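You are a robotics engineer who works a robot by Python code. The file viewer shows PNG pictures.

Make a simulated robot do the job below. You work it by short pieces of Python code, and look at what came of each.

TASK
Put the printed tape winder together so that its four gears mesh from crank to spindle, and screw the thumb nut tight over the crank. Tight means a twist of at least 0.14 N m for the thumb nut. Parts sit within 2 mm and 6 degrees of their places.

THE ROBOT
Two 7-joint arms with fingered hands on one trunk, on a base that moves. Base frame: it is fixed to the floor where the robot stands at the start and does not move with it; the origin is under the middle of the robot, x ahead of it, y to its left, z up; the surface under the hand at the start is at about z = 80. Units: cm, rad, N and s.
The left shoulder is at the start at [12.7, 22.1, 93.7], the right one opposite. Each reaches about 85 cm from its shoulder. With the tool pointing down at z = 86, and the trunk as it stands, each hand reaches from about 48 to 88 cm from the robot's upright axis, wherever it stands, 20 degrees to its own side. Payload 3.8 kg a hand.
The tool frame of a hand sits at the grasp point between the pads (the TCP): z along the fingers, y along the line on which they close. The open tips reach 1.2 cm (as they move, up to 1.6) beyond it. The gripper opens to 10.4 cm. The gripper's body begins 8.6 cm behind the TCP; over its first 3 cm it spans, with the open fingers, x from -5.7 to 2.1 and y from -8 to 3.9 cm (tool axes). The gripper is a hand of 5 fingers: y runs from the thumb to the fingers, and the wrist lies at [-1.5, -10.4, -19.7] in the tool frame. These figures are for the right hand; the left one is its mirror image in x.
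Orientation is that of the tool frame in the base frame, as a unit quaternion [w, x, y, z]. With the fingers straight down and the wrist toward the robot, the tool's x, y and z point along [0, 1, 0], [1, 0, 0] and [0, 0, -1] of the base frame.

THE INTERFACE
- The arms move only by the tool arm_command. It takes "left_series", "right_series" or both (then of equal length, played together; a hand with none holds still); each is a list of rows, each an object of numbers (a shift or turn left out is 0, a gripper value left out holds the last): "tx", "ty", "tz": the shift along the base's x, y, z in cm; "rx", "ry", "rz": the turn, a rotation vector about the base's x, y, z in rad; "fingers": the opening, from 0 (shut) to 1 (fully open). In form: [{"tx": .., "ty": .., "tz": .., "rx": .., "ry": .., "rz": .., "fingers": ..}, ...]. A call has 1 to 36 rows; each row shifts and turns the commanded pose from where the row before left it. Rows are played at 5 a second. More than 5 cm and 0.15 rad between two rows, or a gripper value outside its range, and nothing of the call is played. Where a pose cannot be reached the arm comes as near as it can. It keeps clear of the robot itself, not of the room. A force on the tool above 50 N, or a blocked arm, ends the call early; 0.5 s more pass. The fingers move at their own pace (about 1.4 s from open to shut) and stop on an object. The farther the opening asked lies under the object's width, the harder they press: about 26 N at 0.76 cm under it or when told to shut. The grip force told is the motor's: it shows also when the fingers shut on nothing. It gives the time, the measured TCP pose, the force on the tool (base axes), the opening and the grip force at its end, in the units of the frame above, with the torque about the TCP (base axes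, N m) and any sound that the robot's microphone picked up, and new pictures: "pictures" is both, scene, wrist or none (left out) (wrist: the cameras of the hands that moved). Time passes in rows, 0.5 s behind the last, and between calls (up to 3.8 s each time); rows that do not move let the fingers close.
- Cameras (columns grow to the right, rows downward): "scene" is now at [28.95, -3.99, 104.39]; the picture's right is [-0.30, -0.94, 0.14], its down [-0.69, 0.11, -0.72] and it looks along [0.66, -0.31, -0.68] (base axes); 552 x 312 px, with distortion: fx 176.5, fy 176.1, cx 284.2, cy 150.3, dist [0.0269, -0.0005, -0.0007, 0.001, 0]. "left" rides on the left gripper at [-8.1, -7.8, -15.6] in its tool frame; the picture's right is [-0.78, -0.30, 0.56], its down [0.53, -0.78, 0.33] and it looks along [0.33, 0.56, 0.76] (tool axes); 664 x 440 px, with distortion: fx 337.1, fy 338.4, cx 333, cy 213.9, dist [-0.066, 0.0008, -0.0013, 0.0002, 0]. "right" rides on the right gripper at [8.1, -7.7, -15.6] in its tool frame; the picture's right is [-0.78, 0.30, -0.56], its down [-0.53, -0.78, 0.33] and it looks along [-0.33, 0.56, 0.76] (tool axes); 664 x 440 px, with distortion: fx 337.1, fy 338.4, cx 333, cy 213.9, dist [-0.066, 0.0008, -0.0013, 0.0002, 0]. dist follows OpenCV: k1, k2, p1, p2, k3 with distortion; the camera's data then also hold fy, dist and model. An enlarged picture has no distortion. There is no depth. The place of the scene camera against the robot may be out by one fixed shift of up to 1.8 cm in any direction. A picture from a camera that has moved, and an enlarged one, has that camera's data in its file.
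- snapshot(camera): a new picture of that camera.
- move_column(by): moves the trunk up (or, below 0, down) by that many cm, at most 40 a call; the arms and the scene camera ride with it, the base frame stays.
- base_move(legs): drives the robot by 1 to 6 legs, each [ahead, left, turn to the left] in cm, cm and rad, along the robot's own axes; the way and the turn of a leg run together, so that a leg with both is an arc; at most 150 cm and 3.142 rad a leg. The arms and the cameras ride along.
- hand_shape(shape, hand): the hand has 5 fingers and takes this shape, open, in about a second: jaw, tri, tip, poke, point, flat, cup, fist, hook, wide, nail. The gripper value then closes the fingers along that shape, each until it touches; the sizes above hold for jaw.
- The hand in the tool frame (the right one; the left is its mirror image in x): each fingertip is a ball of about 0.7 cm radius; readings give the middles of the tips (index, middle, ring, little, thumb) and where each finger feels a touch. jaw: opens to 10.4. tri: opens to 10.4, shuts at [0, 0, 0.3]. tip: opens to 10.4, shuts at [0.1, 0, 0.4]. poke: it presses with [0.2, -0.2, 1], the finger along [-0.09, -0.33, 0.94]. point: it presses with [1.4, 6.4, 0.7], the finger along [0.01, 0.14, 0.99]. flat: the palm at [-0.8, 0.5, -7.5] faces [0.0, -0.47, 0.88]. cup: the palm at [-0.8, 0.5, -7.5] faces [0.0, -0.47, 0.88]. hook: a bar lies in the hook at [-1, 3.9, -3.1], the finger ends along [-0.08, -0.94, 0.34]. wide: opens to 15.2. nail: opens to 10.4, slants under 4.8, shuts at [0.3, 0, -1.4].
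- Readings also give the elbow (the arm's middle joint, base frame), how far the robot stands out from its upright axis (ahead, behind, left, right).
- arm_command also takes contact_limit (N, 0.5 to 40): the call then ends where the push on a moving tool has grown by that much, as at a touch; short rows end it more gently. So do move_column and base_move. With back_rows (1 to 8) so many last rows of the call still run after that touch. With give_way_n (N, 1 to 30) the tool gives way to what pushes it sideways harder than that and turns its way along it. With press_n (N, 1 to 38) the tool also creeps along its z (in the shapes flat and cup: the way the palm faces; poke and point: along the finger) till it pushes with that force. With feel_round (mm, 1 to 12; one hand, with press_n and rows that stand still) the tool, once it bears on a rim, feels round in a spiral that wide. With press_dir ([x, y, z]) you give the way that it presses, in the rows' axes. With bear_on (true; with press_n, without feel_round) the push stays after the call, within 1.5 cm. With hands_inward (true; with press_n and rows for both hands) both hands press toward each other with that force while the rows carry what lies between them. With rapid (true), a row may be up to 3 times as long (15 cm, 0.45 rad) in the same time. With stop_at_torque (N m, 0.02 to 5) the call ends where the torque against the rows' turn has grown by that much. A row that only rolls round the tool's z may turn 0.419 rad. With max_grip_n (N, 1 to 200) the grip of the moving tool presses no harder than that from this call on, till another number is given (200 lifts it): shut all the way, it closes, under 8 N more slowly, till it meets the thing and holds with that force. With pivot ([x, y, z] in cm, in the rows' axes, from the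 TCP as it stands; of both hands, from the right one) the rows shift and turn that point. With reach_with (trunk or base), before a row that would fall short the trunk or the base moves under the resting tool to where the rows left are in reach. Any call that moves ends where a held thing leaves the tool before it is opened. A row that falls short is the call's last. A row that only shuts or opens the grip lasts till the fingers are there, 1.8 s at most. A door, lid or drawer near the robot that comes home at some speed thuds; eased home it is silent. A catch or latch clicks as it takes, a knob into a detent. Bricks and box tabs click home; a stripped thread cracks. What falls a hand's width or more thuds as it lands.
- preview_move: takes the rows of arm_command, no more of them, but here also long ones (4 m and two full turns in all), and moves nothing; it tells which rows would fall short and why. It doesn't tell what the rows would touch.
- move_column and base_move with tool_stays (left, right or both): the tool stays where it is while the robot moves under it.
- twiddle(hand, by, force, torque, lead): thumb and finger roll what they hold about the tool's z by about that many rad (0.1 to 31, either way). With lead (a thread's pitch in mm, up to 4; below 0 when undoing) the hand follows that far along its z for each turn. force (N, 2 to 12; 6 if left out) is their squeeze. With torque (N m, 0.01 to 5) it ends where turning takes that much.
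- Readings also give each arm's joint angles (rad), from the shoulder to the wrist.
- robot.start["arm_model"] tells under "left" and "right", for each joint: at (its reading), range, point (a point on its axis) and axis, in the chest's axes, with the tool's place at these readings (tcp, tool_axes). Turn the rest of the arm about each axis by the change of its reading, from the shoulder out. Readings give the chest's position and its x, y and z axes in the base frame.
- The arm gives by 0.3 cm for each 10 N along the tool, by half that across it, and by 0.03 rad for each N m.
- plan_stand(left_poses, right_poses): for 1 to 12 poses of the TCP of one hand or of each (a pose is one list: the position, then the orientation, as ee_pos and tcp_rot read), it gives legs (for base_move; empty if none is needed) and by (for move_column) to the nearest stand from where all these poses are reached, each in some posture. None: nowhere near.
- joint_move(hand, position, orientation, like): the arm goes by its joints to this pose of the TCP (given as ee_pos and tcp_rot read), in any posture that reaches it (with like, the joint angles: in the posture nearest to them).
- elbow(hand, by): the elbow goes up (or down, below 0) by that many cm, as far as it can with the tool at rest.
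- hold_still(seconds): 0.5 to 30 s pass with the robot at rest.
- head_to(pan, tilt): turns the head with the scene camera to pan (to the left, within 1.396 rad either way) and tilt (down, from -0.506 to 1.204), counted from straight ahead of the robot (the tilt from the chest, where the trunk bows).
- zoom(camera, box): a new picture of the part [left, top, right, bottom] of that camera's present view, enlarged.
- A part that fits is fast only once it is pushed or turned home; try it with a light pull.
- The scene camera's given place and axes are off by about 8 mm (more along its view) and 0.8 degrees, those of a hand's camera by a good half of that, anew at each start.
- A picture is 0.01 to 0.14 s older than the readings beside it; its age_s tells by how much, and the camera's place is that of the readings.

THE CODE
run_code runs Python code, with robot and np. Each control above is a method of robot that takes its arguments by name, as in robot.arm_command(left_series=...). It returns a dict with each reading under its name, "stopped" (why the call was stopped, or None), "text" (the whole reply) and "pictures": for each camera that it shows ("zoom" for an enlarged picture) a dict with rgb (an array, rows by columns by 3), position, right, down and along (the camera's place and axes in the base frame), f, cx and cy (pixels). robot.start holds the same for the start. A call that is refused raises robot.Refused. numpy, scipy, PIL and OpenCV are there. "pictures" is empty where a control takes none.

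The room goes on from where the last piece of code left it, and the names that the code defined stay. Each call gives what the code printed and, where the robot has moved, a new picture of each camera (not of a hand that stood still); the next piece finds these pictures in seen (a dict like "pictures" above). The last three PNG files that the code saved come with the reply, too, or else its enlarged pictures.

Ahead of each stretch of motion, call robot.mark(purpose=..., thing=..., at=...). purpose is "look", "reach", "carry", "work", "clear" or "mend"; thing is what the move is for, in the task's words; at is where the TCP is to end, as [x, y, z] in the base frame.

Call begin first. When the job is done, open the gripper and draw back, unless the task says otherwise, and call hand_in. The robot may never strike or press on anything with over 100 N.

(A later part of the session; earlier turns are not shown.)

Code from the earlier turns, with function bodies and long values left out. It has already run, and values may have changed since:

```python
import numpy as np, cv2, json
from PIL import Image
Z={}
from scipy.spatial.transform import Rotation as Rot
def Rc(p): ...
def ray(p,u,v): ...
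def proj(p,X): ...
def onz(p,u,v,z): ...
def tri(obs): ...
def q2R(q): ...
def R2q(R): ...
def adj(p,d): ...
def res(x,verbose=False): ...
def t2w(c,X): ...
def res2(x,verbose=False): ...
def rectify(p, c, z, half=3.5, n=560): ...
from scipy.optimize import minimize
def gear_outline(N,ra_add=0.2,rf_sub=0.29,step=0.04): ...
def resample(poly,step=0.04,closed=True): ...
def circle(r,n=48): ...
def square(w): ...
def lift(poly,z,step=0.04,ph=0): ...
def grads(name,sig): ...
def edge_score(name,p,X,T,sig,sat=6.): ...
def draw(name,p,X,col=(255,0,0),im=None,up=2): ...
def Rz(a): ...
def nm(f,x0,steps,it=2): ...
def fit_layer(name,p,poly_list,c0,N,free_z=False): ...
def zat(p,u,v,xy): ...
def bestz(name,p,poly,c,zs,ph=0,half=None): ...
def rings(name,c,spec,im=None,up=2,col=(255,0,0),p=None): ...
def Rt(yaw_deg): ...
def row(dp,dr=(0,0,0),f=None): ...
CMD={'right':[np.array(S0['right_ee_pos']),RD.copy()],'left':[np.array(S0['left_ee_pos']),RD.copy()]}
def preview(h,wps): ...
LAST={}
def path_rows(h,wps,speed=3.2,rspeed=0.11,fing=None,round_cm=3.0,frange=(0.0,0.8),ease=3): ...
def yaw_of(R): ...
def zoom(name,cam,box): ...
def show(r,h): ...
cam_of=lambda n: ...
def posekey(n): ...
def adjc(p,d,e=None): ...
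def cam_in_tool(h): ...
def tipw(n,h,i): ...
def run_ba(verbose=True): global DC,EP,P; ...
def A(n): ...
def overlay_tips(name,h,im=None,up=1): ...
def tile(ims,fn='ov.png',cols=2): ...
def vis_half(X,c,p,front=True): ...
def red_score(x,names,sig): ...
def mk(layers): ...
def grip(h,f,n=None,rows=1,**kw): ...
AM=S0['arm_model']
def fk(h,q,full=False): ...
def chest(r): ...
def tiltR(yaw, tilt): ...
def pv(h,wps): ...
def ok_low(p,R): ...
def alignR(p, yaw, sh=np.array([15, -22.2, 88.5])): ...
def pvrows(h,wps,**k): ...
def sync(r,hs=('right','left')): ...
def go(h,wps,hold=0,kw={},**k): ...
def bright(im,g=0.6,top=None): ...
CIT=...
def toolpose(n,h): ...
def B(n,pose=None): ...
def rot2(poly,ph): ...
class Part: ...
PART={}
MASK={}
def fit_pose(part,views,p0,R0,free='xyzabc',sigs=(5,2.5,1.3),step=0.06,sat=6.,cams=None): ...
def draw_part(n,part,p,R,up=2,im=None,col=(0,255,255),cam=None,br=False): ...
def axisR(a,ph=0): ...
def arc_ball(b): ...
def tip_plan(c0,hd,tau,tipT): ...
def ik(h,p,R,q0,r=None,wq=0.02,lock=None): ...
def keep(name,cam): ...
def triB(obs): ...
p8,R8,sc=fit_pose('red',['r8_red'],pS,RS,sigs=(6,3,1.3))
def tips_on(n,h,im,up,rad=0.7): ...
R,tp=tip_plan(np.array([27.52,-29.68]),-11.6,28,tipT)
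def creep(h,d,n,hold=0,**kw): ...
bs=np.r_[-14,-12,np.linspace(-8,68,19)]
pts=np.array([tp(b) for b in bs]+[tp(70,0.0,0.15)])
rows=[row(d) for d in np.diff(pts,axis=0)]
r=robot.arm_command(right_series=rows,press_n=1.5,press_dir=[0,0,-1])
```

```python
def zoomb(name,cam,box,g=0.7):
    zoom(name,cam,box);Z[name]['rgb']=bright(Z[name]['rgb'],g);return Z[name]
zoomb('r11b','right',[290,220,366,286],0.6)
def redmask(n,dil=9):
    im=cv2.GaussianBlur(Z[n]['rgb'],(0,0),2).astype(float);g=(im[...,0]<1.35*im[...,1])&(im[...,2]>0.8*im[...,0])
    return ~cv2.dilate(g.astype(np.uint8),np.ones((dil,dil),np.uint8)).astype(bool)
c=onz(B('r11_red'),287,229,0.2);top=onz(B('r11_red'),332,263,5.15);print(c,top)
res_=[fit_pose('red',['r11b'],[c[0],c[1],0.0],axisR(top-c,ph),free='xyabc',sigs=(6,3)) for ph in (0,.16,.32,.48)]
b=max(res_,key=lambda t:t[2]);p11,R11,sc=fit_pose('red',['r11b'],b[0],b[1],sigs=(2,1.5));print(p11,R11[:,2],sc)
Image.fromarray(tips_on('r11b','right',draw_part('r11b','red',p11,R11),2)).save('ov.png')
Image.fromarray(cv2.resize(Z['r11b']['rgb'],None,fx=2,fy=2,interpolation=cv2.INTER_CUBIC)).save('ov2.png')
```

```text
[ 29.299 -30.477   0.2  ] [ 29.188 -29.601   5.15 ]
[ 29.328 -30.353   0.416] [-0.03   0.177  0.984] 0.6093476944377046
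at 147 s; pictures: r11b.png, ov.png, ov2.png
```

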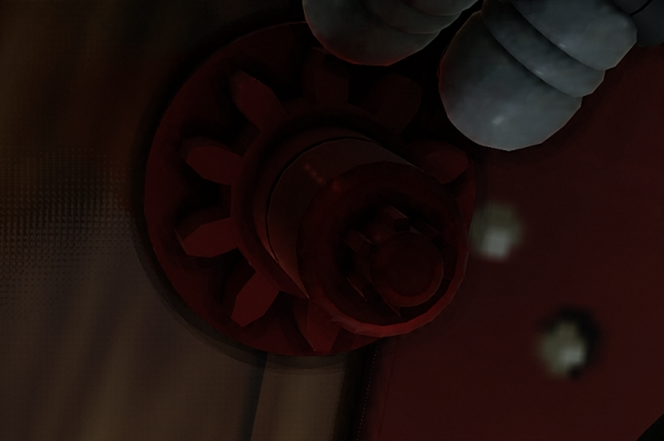

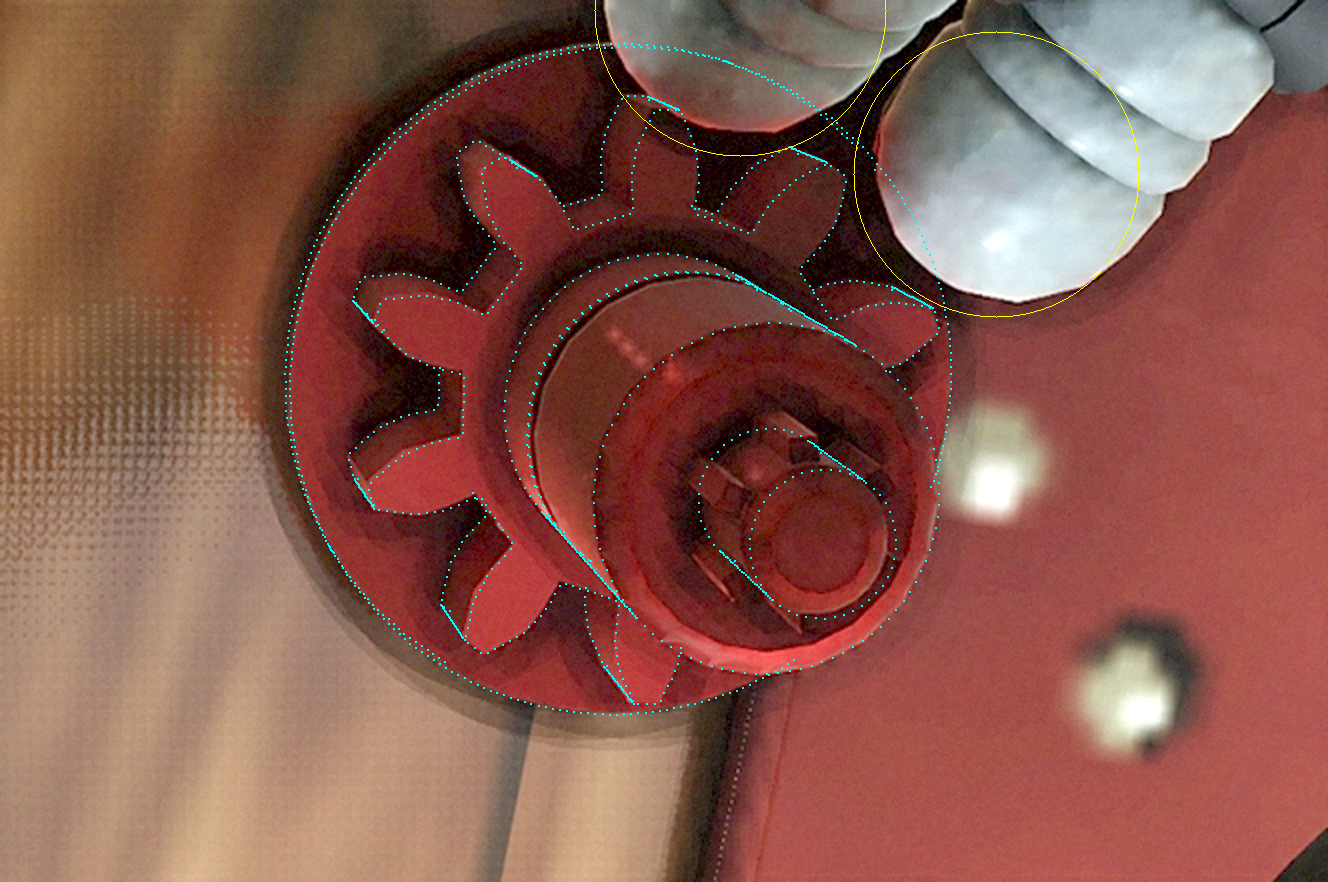

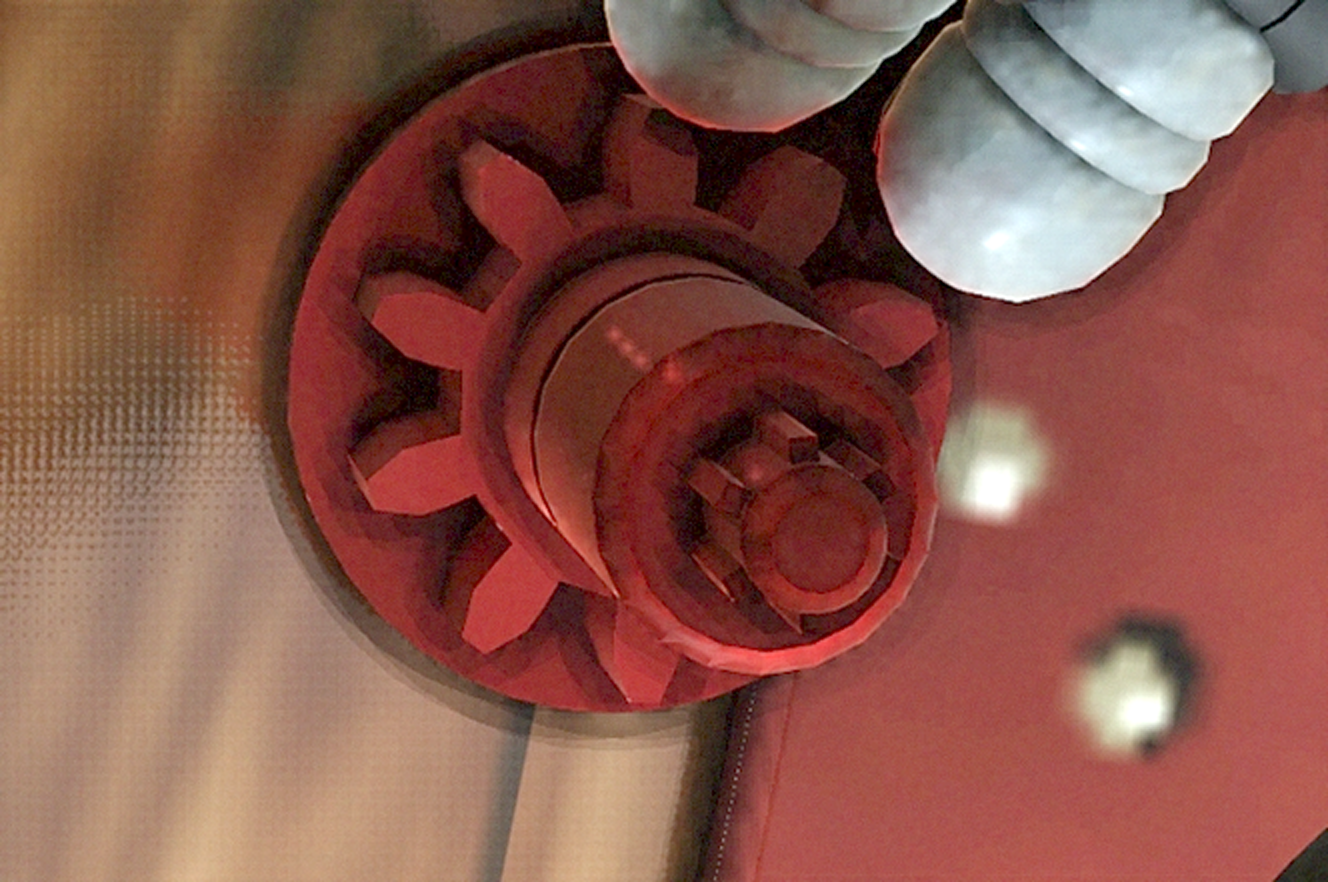

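```python
cp,cR=chest(LAST['any']);SH=cp+cR@np.array(AM['right']['point'][1]);W=np.array([-1.5,-10.4,-19.7])
_p,_R,_pts=fk('right',AM['right']['at'],True);Wm=_R.T@(_pts[5]-_p);print(SH,Wm)
axS=np.array([-0.03,0.177,0.984]);baseS=np.array([29.33,-30.37,0.3])
def grasp_R(yaw,tau,roll): return Rt(yaw)@Rot.from_rotvec(np.radians([tau,roll,0])).as_matrix()
def best_grasp(dx,yaw,hgt,slack=0.2):
    Lmax=84.646-np.linalg.norm(Wm)-slack
    def pos(v): return baseS-[dx,0,0]+axS*hgt-grasp_R(yaw,*v)@[0,-0.05,0.35]
    o=minimize(lambda v:np.degrees(np.arccos(-grasp_R(yaw,*v)[:,2]@axS)),[20,0],constraints=dict(type='ineq',fun=lambda v:Lmax-np.linalg.norm(pos(v)+grasp_R(yaw,*v)@Wm-SH)),method='SLSQP')
    return o.success,o.x,o.fun,pos(o.x),grasp_R(yaw,*o.x)
for dx in (3,4,5,6):
  for yaw in (-40,-25,-10,5):
    for hg in (3.0,):
        ok,v,mis,p,Rg=best_grasp(dx,yaw,hg)
        t=pv('right',[(p+[0,0,3],Rg),(p,Rg)]).split('\n')[0] if ok else ''
        print(dx,yaw,hg,ok,np.round(v,1),round(mis,1),np.round(p,2),np.round(p+Rg@CIT['right'][0],1),t[:130])
```

```text
[ 15.305 -22.16   87.02 ] [ -1.504 -10.446 -19.716]
3 -40 3.0 False [18.3 -3.2] 26.4 [ 26.37 -29.93   3.57] [ 30.2 -21.4  20.3] 
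3 -25 3.0 False [18.4 -5.7] 24.3 [ 26.4  -29.88   3.57] [ 28.2 -20.   19.9] 
3 -10 3.0 False [19.1 -8.1] 22.5 [ 26.41 -29.82   3.56] [ 25.8 -19.2  19.5] 
3 5 3.0 False [ 20.4 -10.1] 21.1 [ 26.4  -29.77   3.56] [ 23.3 -19.1  19.1] 
4 -40 3.0 True [16.4 -4. ] 24.3 [ 25.37 -29.92   3.57] [ 28.9 -20.8  20. ] every row is in reach
4 -25 3.0 True [16.6 -6.3] 22.4 [ 25.39 -29.87   3.57] [ 26.7 -19.6  19.7] every row is in reach
4 -10 3.0 True [17.3 -8.4] 20.7 [ 25.4  -29.82   3.57] [ 24.3 -19.   19.3] every row is in reach
4 5 3.0 True [ 18.6 -10.1] 19.3 [ 25.39 -29.77   3.56] [ 21.8 -19.1  19.1] every row is in reach
5 -40 3.0 True [13.9 -4.8] 21.8 [ 24.36 -29.9    3.58] [ 27.5 -20.2  19.8] every row is in reach
5 -25 3.0 True [14.2 -6.9] 20.0 [ 24.38 -29.86   3.58] [ 25.1 -19.2  19.4] every row is in reach
5 -10 3.0 True [15.  -8.7] 18.4 [ 24.39 -29.81   3.57] [ 22.6 -18.8  19.2] every row is in reach
5 5 3.0 True [ 16.3 -10.1] 17.0 [ 24.38 -29.77   3.57] [ 20.1 -19.2  19. ] every row is in reach
6 -40 3.0 True [12.7 -5.3] 20.6 [ 23.36 -29.9    3.58] [ 26.3 -19.8  19.6] right hand would fall short: row 2 (row 2: the arm would meet the robot's body; short by 3.1 cm and 0.017 rad; no clear posture re
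6 -25 3.0 True [13.1 -7.2] 18.9 [ 23.37 -29.85   3.58] [ 23.9 -18.9  19.3] right hand would fall short: row 2 (row 2: the arm would meet the robot's body; short by 3.0 cm and 0.0 rad; no clear posture reac
6 -10 3.0 True [14.  -8.9] 17.4 [ 23.38 -29.81   3.58] [ 21.3 -18.7  19.1] right hand would fall short: row 2 (row 2: the arm would meet the robot's body; short by 2.1 cm and 0.0 rad; no clear posture reac
6 5 3.0 True [ 15.3 -10.1] 16.0 [ 23.37 -29.77   3.57] [ 18.8 -19.3  18.9] every row is in reach
at 147 s; pictures: scene
```

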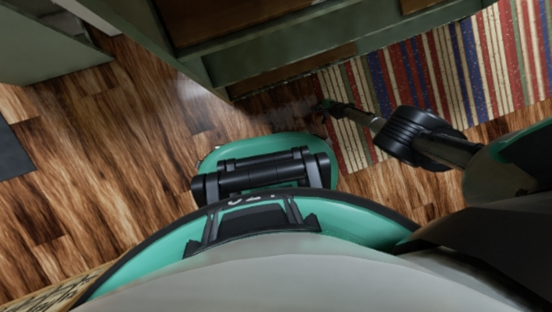

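```python
ok,v,mis,p,Rg=best_grasp(4.5,-25,3.0);pg=p+[4.5,0,0];print(ok,v,mis,pg)
robot.mark(purpose='mend',thing='red spindle gear',at=[float(x) for x in pg])
wps=[(pg+[-0.6,0,1.6],tiltR(-16,24)),(pg+[0,0,2.4],Rg)]
print(pvrows('right',wps,speed=1.2,rspeed=0.07))
r=go('right',wps,speed=1.2,rspeed=0.07,fing=0.5,frange=(0.6,1))
r=robot.base_move(legs=[[4.5,0,0]],tool_stays='right');print(r['text']);sync(r);show(r,'right')
zoomb('r12','right',[275,205,375,305],0.6)
p12,R12,sc=fit_pose('red',['r12'],p11,R11,sigs=(10,5,2,1.5));print(p12,R12[:,2],sc)
Image.fromarray(tips_on('r12','right',draw_part('r12','red',p12,R12),2)).save('ov.png')
```

```text
True [15.07  -6.626] 20.924500388294145 [ 29.383 -29.862   3.575]
(7, 'every row is in reach')
t 149.8 stopped None | pos [29.58, -29.86, 5.89] cmd [ 29.383 -29.862   5.975] yaw -26.0/-25.9 z [-0.282  0.008 -0.959] F [-0.4, -0.1, -0.1] T [0.03, -0.01, -0.02] w 5.15 grip 0.0
   tips [[0.9, 3.3, 0.42], [-0.81, 3.3, 0.48], [-2.48, -0.65, -5.43], [-3.56, -0.91, -6.13], [-0.01, -3.44, 0.28]] q [0.337, 0.075, 0.03, 0.696, -0.75, -0.253, 1.107] {}
clock: 151.6
left_ee_pos: [59.56, 8.96, 98.3]
left_tcp_rot: [-0.001, 0.707, 0.707, 0.001]
left_wrist_force: [0.8, -0.6, -0.2]
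left_ft_torque: [0.03, -0.02, -0.01]
left_gripper_width: 10.4
left_grip_force: 0.1
left_shape: jaw
left_fingertips: [[-0.54, 5.75, 0.3], [1.06, 5.83, 0.42], [2.8, 6.0, 0.01], [4.24, 5.64, -1.92], [-0.03, -5.83, 0.19]]
left_joint angles: [2.445, 0.555, -0.99, 1.751, 1.365, -2.016, 1.072]
left_elbow: [43.95, 35.65, 97.11]
right_ee_pos: [29.57, -29.82, 5.89]
right_tcp_rot: [-0.08, 0.835, 0.531, -0.118]
right_wrist_force: [-0.1, 0.0, 0.4]
right_ft_torque: [-0.01, 0.01, 0.05]
right_gripper_width: 5.21
right_grip_force: 0.0
right_shape: tri
right_fingertips: [[0.9, 3.3, 0.42], [-0.81, 3.3, 0.48], [-2.48, -0.65, -5.43], [-3.56, -0.91, -6.13], [-0.01, -3.44, 0.28]]
right_joint angles: [0.227, 0.047, 0.094, 0.766, -0.86, -0.208, 1.161]
right_elbow: [13.41, -23.7, 58.22]
trunk travel left (down, up): [0.0, 45.6]
robot x, y, heading: [4.52, 0.2, 0.0]
stands out: [62.8, 35.1, 43.1, 36.5]
chest position: [16.4, 0.0, 88.92]
chest axes: [[0.8585, 0.0, -0.5128], [0.0, 1.0, 0.0], [0.5128, 0.0, 0.8585]]
head pan, tilt: [-0.202, 1.15]
t 151.6 stopped None | pos [29.57, -29.82, 5.89] cmd [ 29.57 -29.82   5.89] yaw -26.0/-26.0 z [-0.282  0.008 -0.959] F [-0.1, 0.0, 0.4] T [-0.01, 0.01, 0.05] w 5.21 grip 0.0
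   tips [[0.9, 3.3, 0.42], [-0.81, 3.3, 0.48], [-2.48, -0.65, -5.43], [-3.56, -0.91, -6.13], [-0.01, -3.44, 0.28]] q [0.227, 0.047, 0.094, 0.766, -0.86, -0.208, 1.161] {}
[ 29.527 -29.91    1.302] [-0.036  0.196  0.98 ] 0.4702260113519631
at 152 s; pictures: scene, right, left, r12.png, ov.png
```

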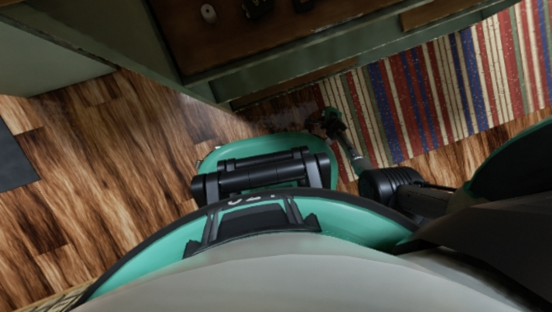

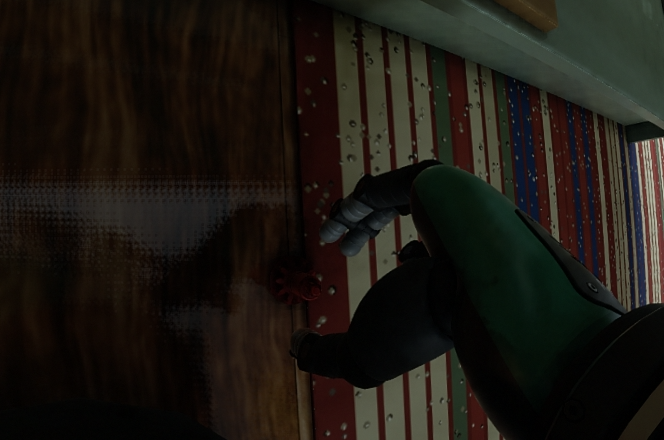

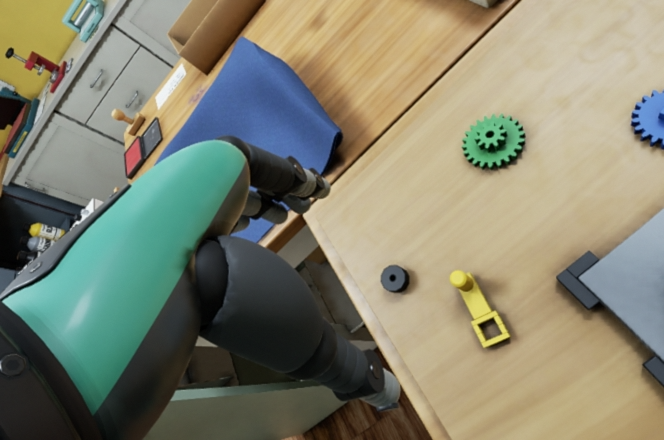

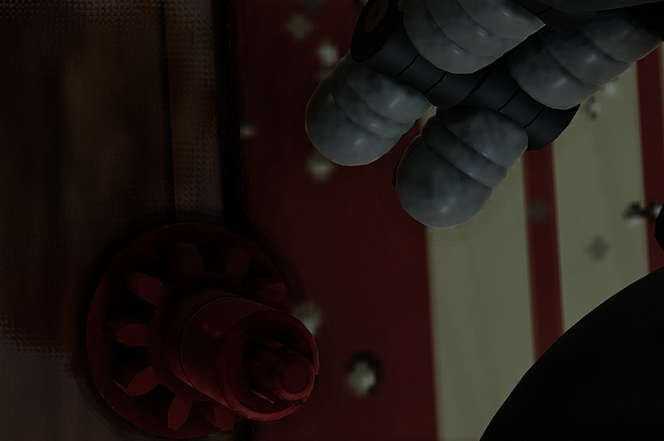

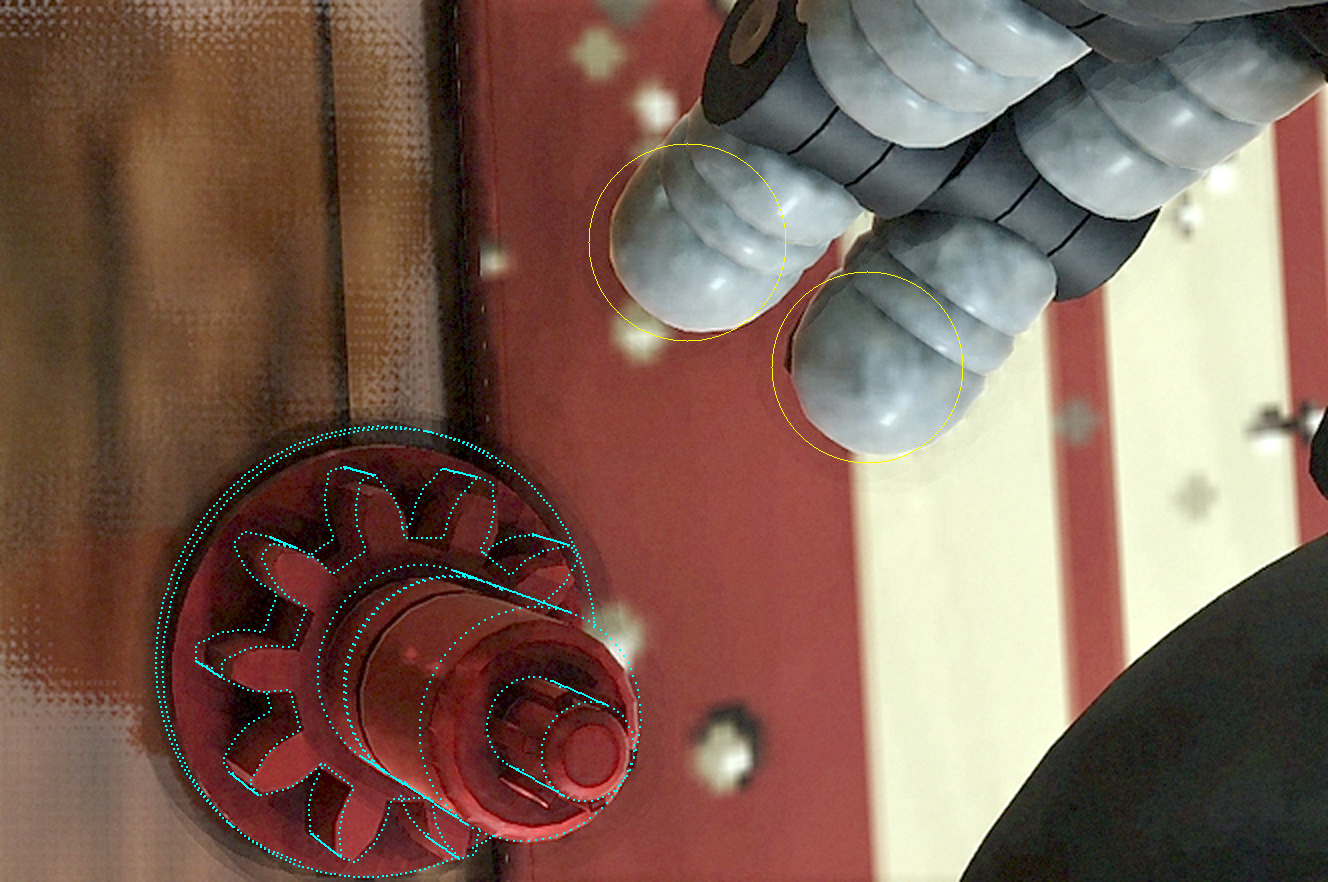

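```python
c=onz(B('r12'),190,330,0.45)
p12,R12,sc=fit_pose('red',['r12'],[c[0],c[1],0.35],R11,free='xyabc',sigs=(4,2,1.5));print(p12,R12[:,2],sc)
Image.fromarray(tips_on('r12','right',draw_part('r12','red',p12,R12),2)).save('ov.png')
pt,Rt_=toolpose('r12','right');print(pt,CMD['right'][0])
pg=p12+R12[:,2]*2.95-Rg@[0,-0.05,0.37];print(pg)
print(pv('right',[(pg,Rg),(pg-[0,0,.2],Rg)]))
```

```text
[ 29.376 -30.392   0.349] [-0.031  0.173  0.984] 0.6079825363819201
[ 29.565 -29.767   5.937] [ 29.57 -29.82   5.89]
[ 29.431 -29.904   3.595]
every row is in reach
right fingertips at the last pose, as now bent (base frame): [[32.4, -30.6, 2.0], [31.7, -32.0, 2.2], [29.2, -31.9, 9.1], [28.9, -32.9, 9.9], [26.3, -28.5, 4.0]]
at 152 s; pictures: scene, ov.png
```

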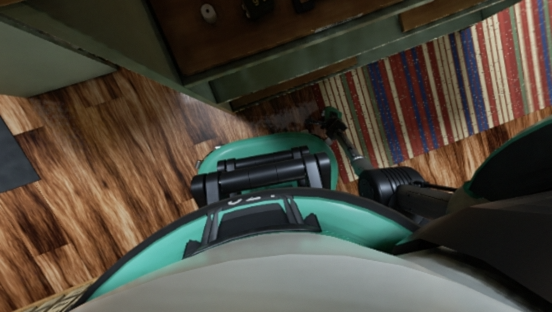

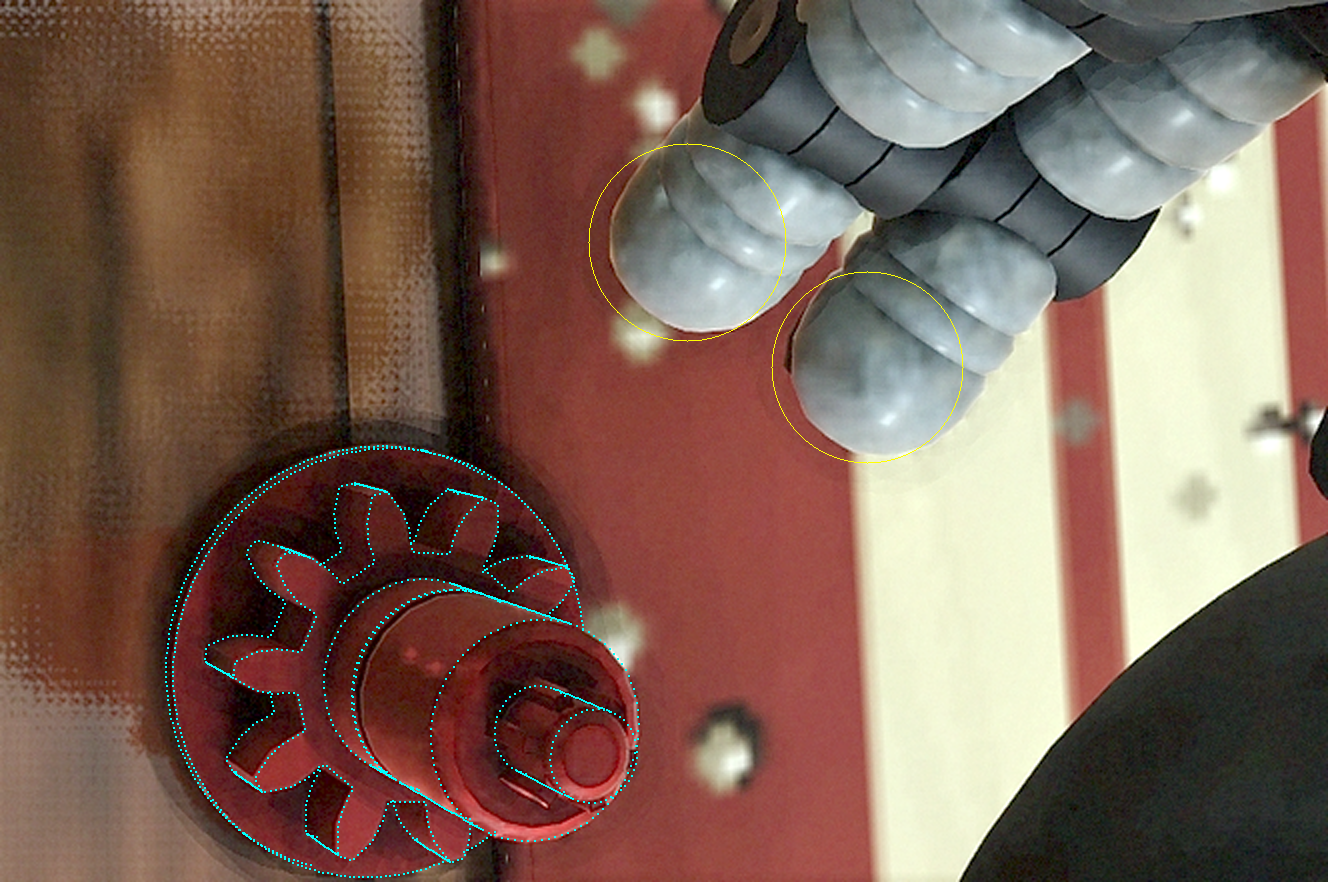

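```python
r=go('right',[(pg,Rg)],speed=0.8,fing=0.3,frange=(0,1),hold=1)
zoomb('r13','right',[275,215,375,315],0.6)
p13,R13,sc=fit_pose('red',['r13'],p12,R12,free='xyabc',sigs=(5,2,1.5));pt,Rt_=toolpose('r13','right')
print(p13,R13[:,2],sc,'shaft in tool',Rt_.T@(p13+R13[:,2]*2.95-pt))
Image.fromarray(tips_on('r13','right',draw_part('r13','red',p13,R13),2)).save('ov.png')
```

```text
t 153.0 stopped None | pos [29.34, -29.8, 3.72] cmd [ 29.431 -29.904   3.595] yaw -26.0/-25.9 z [-0.282  0.008 -0.959] F [-0.1, 0.0, 0.0] T [-0.04, 0.0, -0.04] w 3.17 grip 0.0
   tips [[0.81, 2.25, 0.37], [-0.79, 2.28, 0.4], [-2.5, -0.66, -5.63], [-3.56, -0.91, -6.13], [0.0, -2.35, 0.26]] q [0.407, 0.08, 0.0, 0.414, -1.702, -0.18, 2.1] {}
[ 29.278 -30.369   0.349] [-0.033  0.172  0.985] 0.5643548350964984 shaft in tool [-0.023  0.079  0.452]
at 153 s; pictures: scene, right, r13.png, ov.png
```

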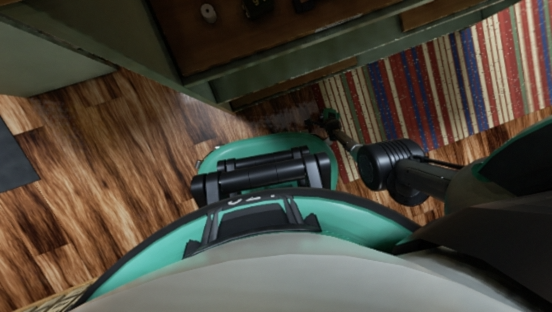

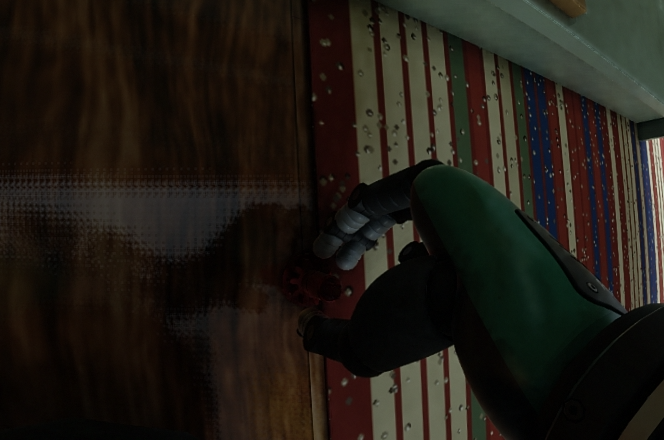

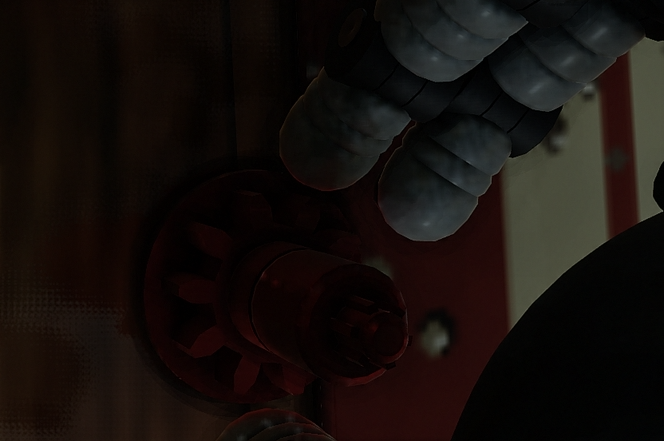

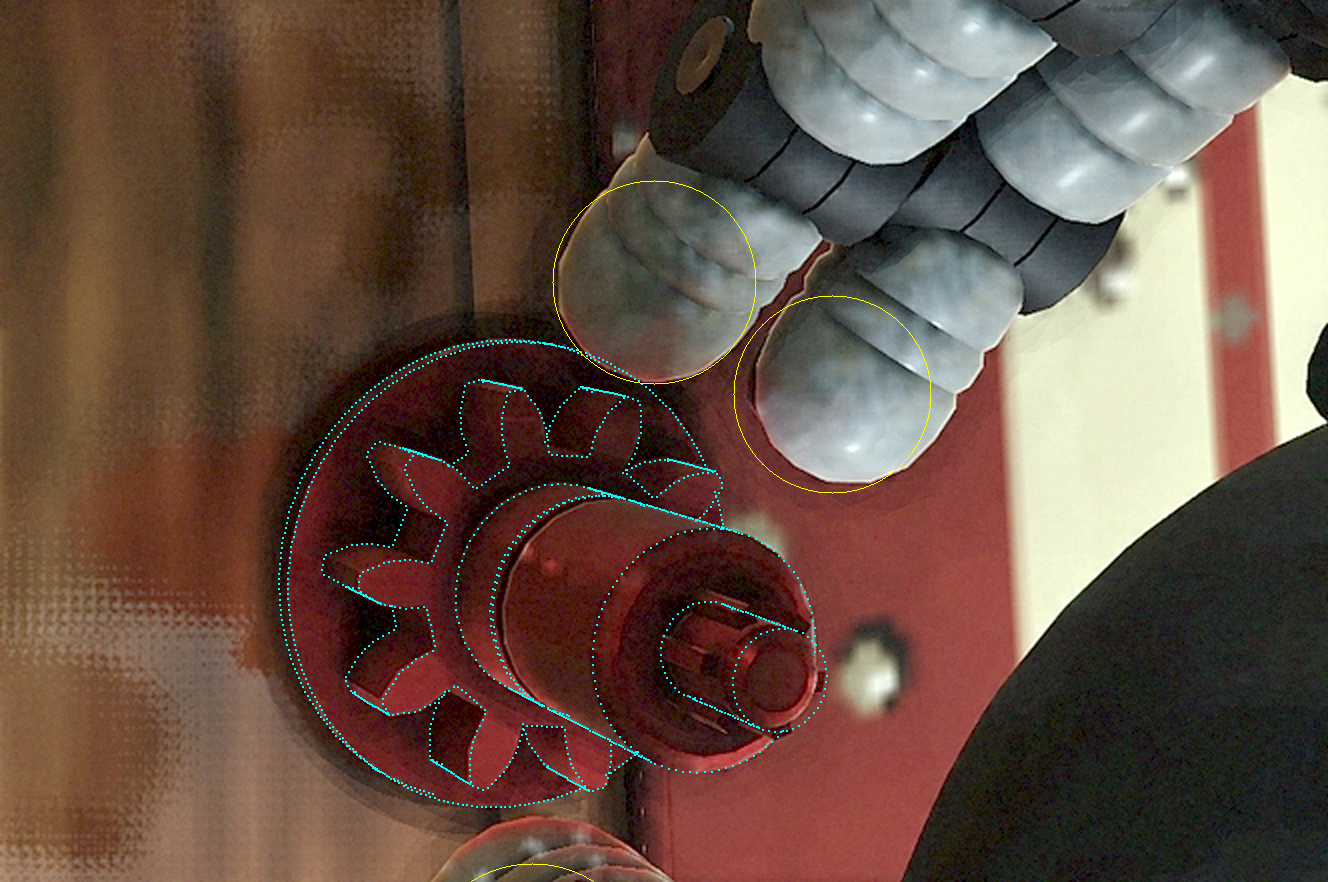

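```python
up=[(pg+[0,0,5],Rg),([32,-40,25],tiltR(-25,20)),([38,-53,58],tiltR(-25,18)),([41,-54,95],tiltR(-20,8)),([64,-32,93],tiltR(-10,5))]
print(pvrows('right',up,speed=4.6,rspeed=0.14,round_cm=10))
r=grip('right',0.0,3,rows=2)
zoomb('r14','right',[275,215,375,315],0.6)
p14,R14,sc=fit_pose('red',['r14'],p13,R13,free='xyabc',sigs=(8,4,2));pt,Rt_=toolpose('r14','right')
print(p14,R14[:,2],sc,'base in tool',Rt_.T@(p14-pt),'axis',Rt_.T@R14[:,2])
Image.fromarray(tips_on('r14','right',draw_part('r14','red',p14,R14),2)).save('ov.png')
```

```text
(30, 'every row is in reach')
t 154.7 stopped None | pos [29.37, -29.8, 3.74] cmd [ 29.431 -29.904   3.595] yaw -26.0/-25.9 z [-0.282  0.008 -0.959] F [-0.6, -0.5, 1.1] T [-0.04, -0.03, 0.02] w 0.8 grip 2.9
   tips [[0.93, 1.02, 0.54], [-0.83, 0.95, 0.43], [-2.54, -0.69, -6.02], [-3.6, -0.77, -6.51], [-0.02, -1.35, 0.27]] q [0.407, 0.08, 0.002, 0.415, -1.698, -0.18, 2.093] {'left_mean force': [0.01, -0.01, -0.09], 'right_mean force': [0.2, 0.09, 0.46], 'right_touch': [[0.57, 0.67, 0.64], [-0.41, 0.72, 1.0], None, None, [0.07, -0.89, 0.04]]}
[ 29.214 -30.019   0.334] [0.042 0.017 0.999] 0.4346465823414791 base in tool [0.163 0.914 3.27 ] axis [-0.08 -0.23 -0.97]
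at 155 s; pictures: scene, right, r14.png, ov.png
```

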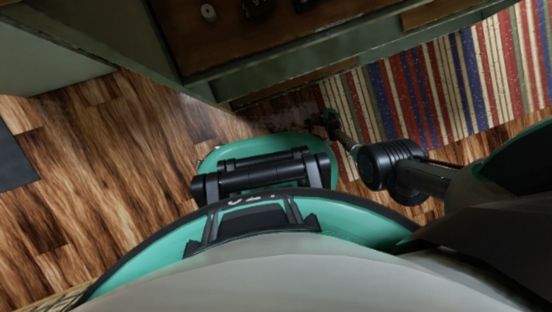

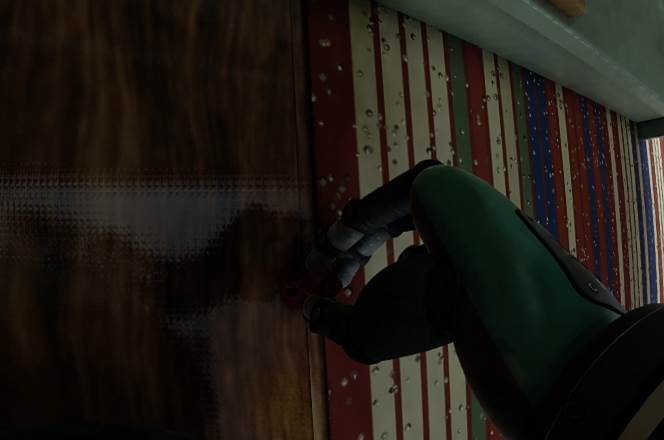

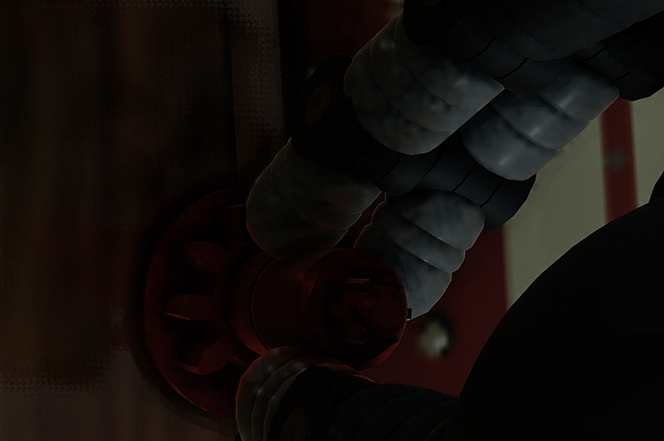

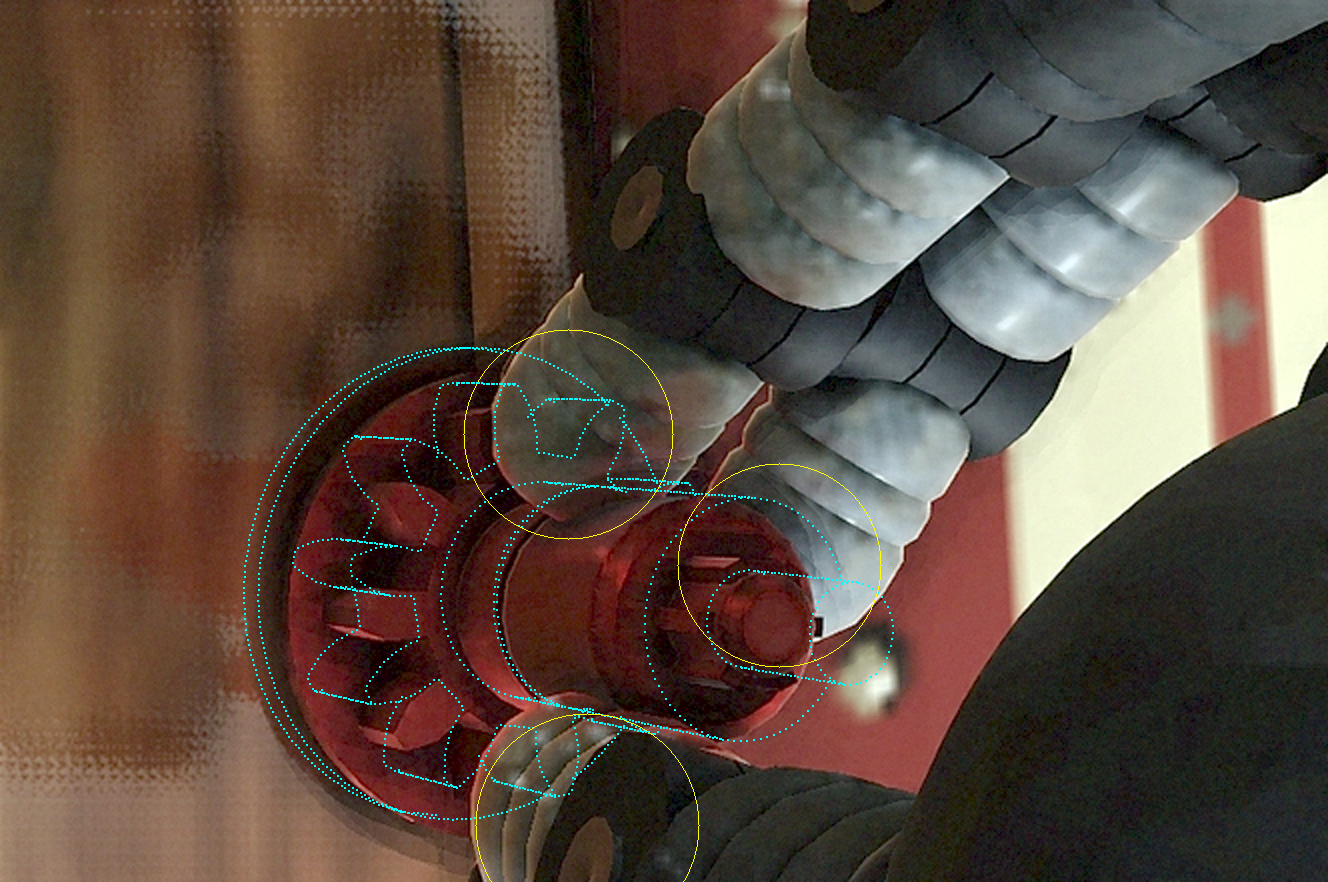

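```python
robot.mark(purpose='mend',thing='red spindle gear',at=[64,-32,93])
r=go('right',[(pg+[0.3,-0.6,5],Rg)],speed=1.5)
zoomb('r15','right',[275,225,375,325],0.6)
r=robot.hold_still(seconds=1.5);show(r,'right')
zoomb('r16','right',[275,225,375,325],0.6)
tile([Z['r15']['rgb'],Z['r16']['rgb']])
```

```text
t 156.9 stopped None | pos [29.67, -30.61, 8.55] cmd [ 29.731 -30.504   8.595] yaw -26.0/-25.9 z [-0.282  0.008 -0.959] F [-0.7, -0.2, 0.6] T [-0.04, 0.01, 0.02] w 0.74 grip 3.3
   tips [[0.93, 1.02, 0.54], [-0.83, 0.95, 0.43], [-2.53, -0.59, -6.06], [-3.63, -0.73, -6.58], [0.08, -1.42, 0.27]] q [0.101, 0.115, -0.002, 1.009, -0.552, -0.323, 0.97] {'right_touch': [[0.61, 0.48, 0.5], [-0.4, 0.58, 0.74], None, None, [0.13, -0.79, 0.24]]}
t 158.4 stopped None | pos [29.68, -30.59, 8.55] cmd [ 29.731 -30.504   8.595] yaw -26.0/-25.9 z [-0.282  0.008 -0.959] F [-0.1, -0.3, 0.1] T [-0.03, -0.02, -0.02] w 0.74 grip 3.2
   tips [[0.93, 1.02, 0.54], [-0.83, 0.95, 0.43], [-2.53, -0.59, -6.06], [-3.63, -0.73, -6.58], [0.08, -1.42, 0.27]] q [0.101, 0.115, -0.002, 1.009, -0.552, -0.323, 0.97] {'left_mean force': [0.04, -0.07, -0.05], 'right_mean force': [0.17, 0.02, -0.31], 'right_touch': [[0.62, 0.6, 0.55], [-0.39, 0.61, 0.61], None, None, [0.09, -0.82, 0.19]]}
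at 158 s; pictures: scene, right, r15.png, r16.png, ov.png
```

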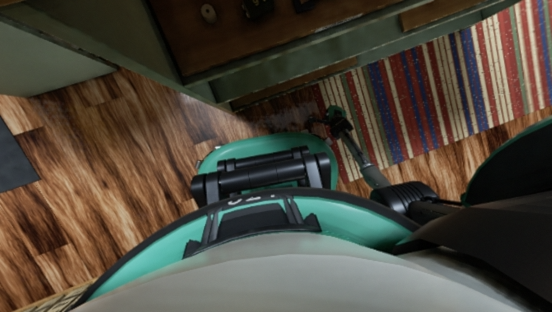

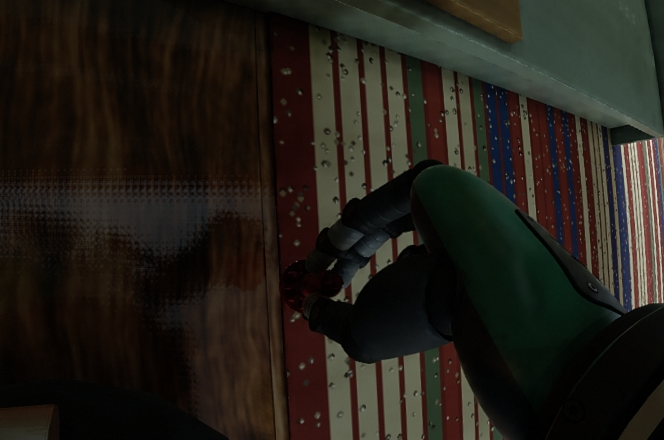

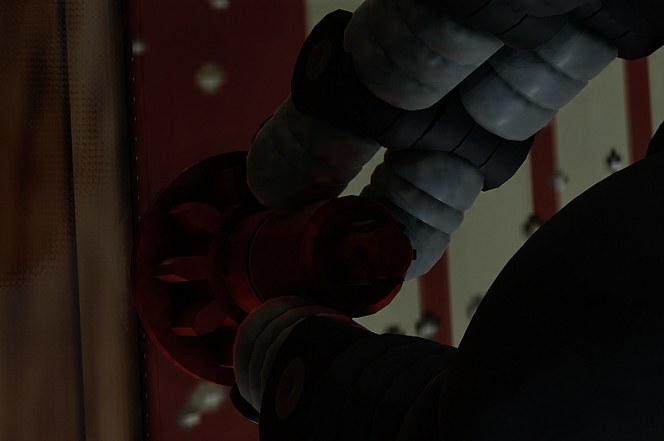

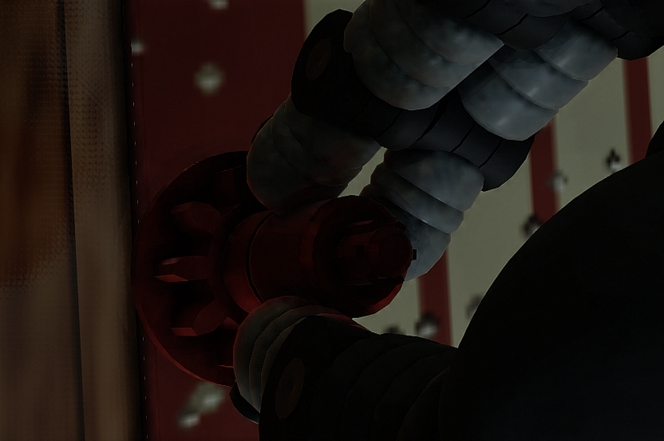

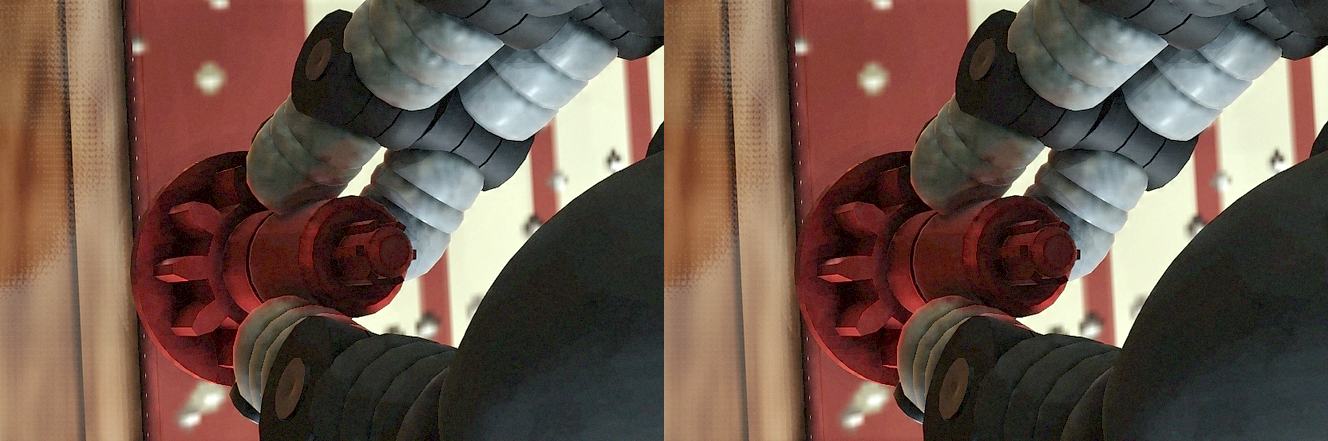

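```python
PART['red']=Part([(circle(1.7),0,0.26,1),(gear_outline(10),0.26,1.22,0),(circle(.75),1.22,2.12,1),(circle(.73),2.2,4.03,1),(circle(.29),4.03,5.02,1)],[(circle(.425),0)])
def colormask(n,kind='red',dil=7):
    im=cv2.GaussianBlur(Z[n]['rgb'],(0,0),1.5).astype(float)+3;r_,g_,b_=im[...,0],im[...,1],im[...,2]
    m={'red':(r_>1.7*g_),'green':(g_>1.25*r_)&(g_>1.1*b_),'blue':(b_>1.5*r_)&(b_>1.25*g_),'or':(r_>1.3*g_)&(r_>1.9*b_),'yellow':(g_>1.7*b_)&(r_<1.3*g_)}[kind]
    return cv2.dilate(m.astype(np.uint8),np.ones((dil,dil),np.uint8)).astype(bool)
MASK['r16']=colormask('r16')
pt,Rt_=toolpose('r16','right')
cands=[]
for ax in ([0.0,-0.25,-0.97],[0.08,-0.3,-0.95]):
  for ph in (0,.16,.32,.48):
    a=np.array(ax)/np.linalg.norm(ax);b=np.array([0,-0.03,0.45])-a*3.0
    cands.append(fit_pose('red',['r16'],Rt_@b+pt,axisR(Rt_@a,ph),sigs=(5,3),sat=4))
b=max(cands,key=lambda t:t[2]);p16,R16,sc=fit_pose('red',['r16'],b[0],b[1],sigs=(2,1.5),sat=4)
HB,HR=Rt_.T@(p16-pt),Rt_.T@R16;print([round(c[2],2) for c in cands],sc,HB,HR[:,2],HB+HR[:,2]*3)
Image.fromarray(tips_on('r16','right',draw_part('r16','red',p16,R16),2)).save('ov.png')
```

```text
[np.float64(0.59), np.float64(0.6), np.float64(0.69), np.float64(0.69), np.float64(0.59), np.float64(0.59), np.float64(0.64), np.float64(0.64)] 0.6823790751400024 [-0.103  0.639  3.072] [ 0.092 -0.2   -0.975] [0.174 0.038 0.145]
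at 158 s; pictures: ov.png
```

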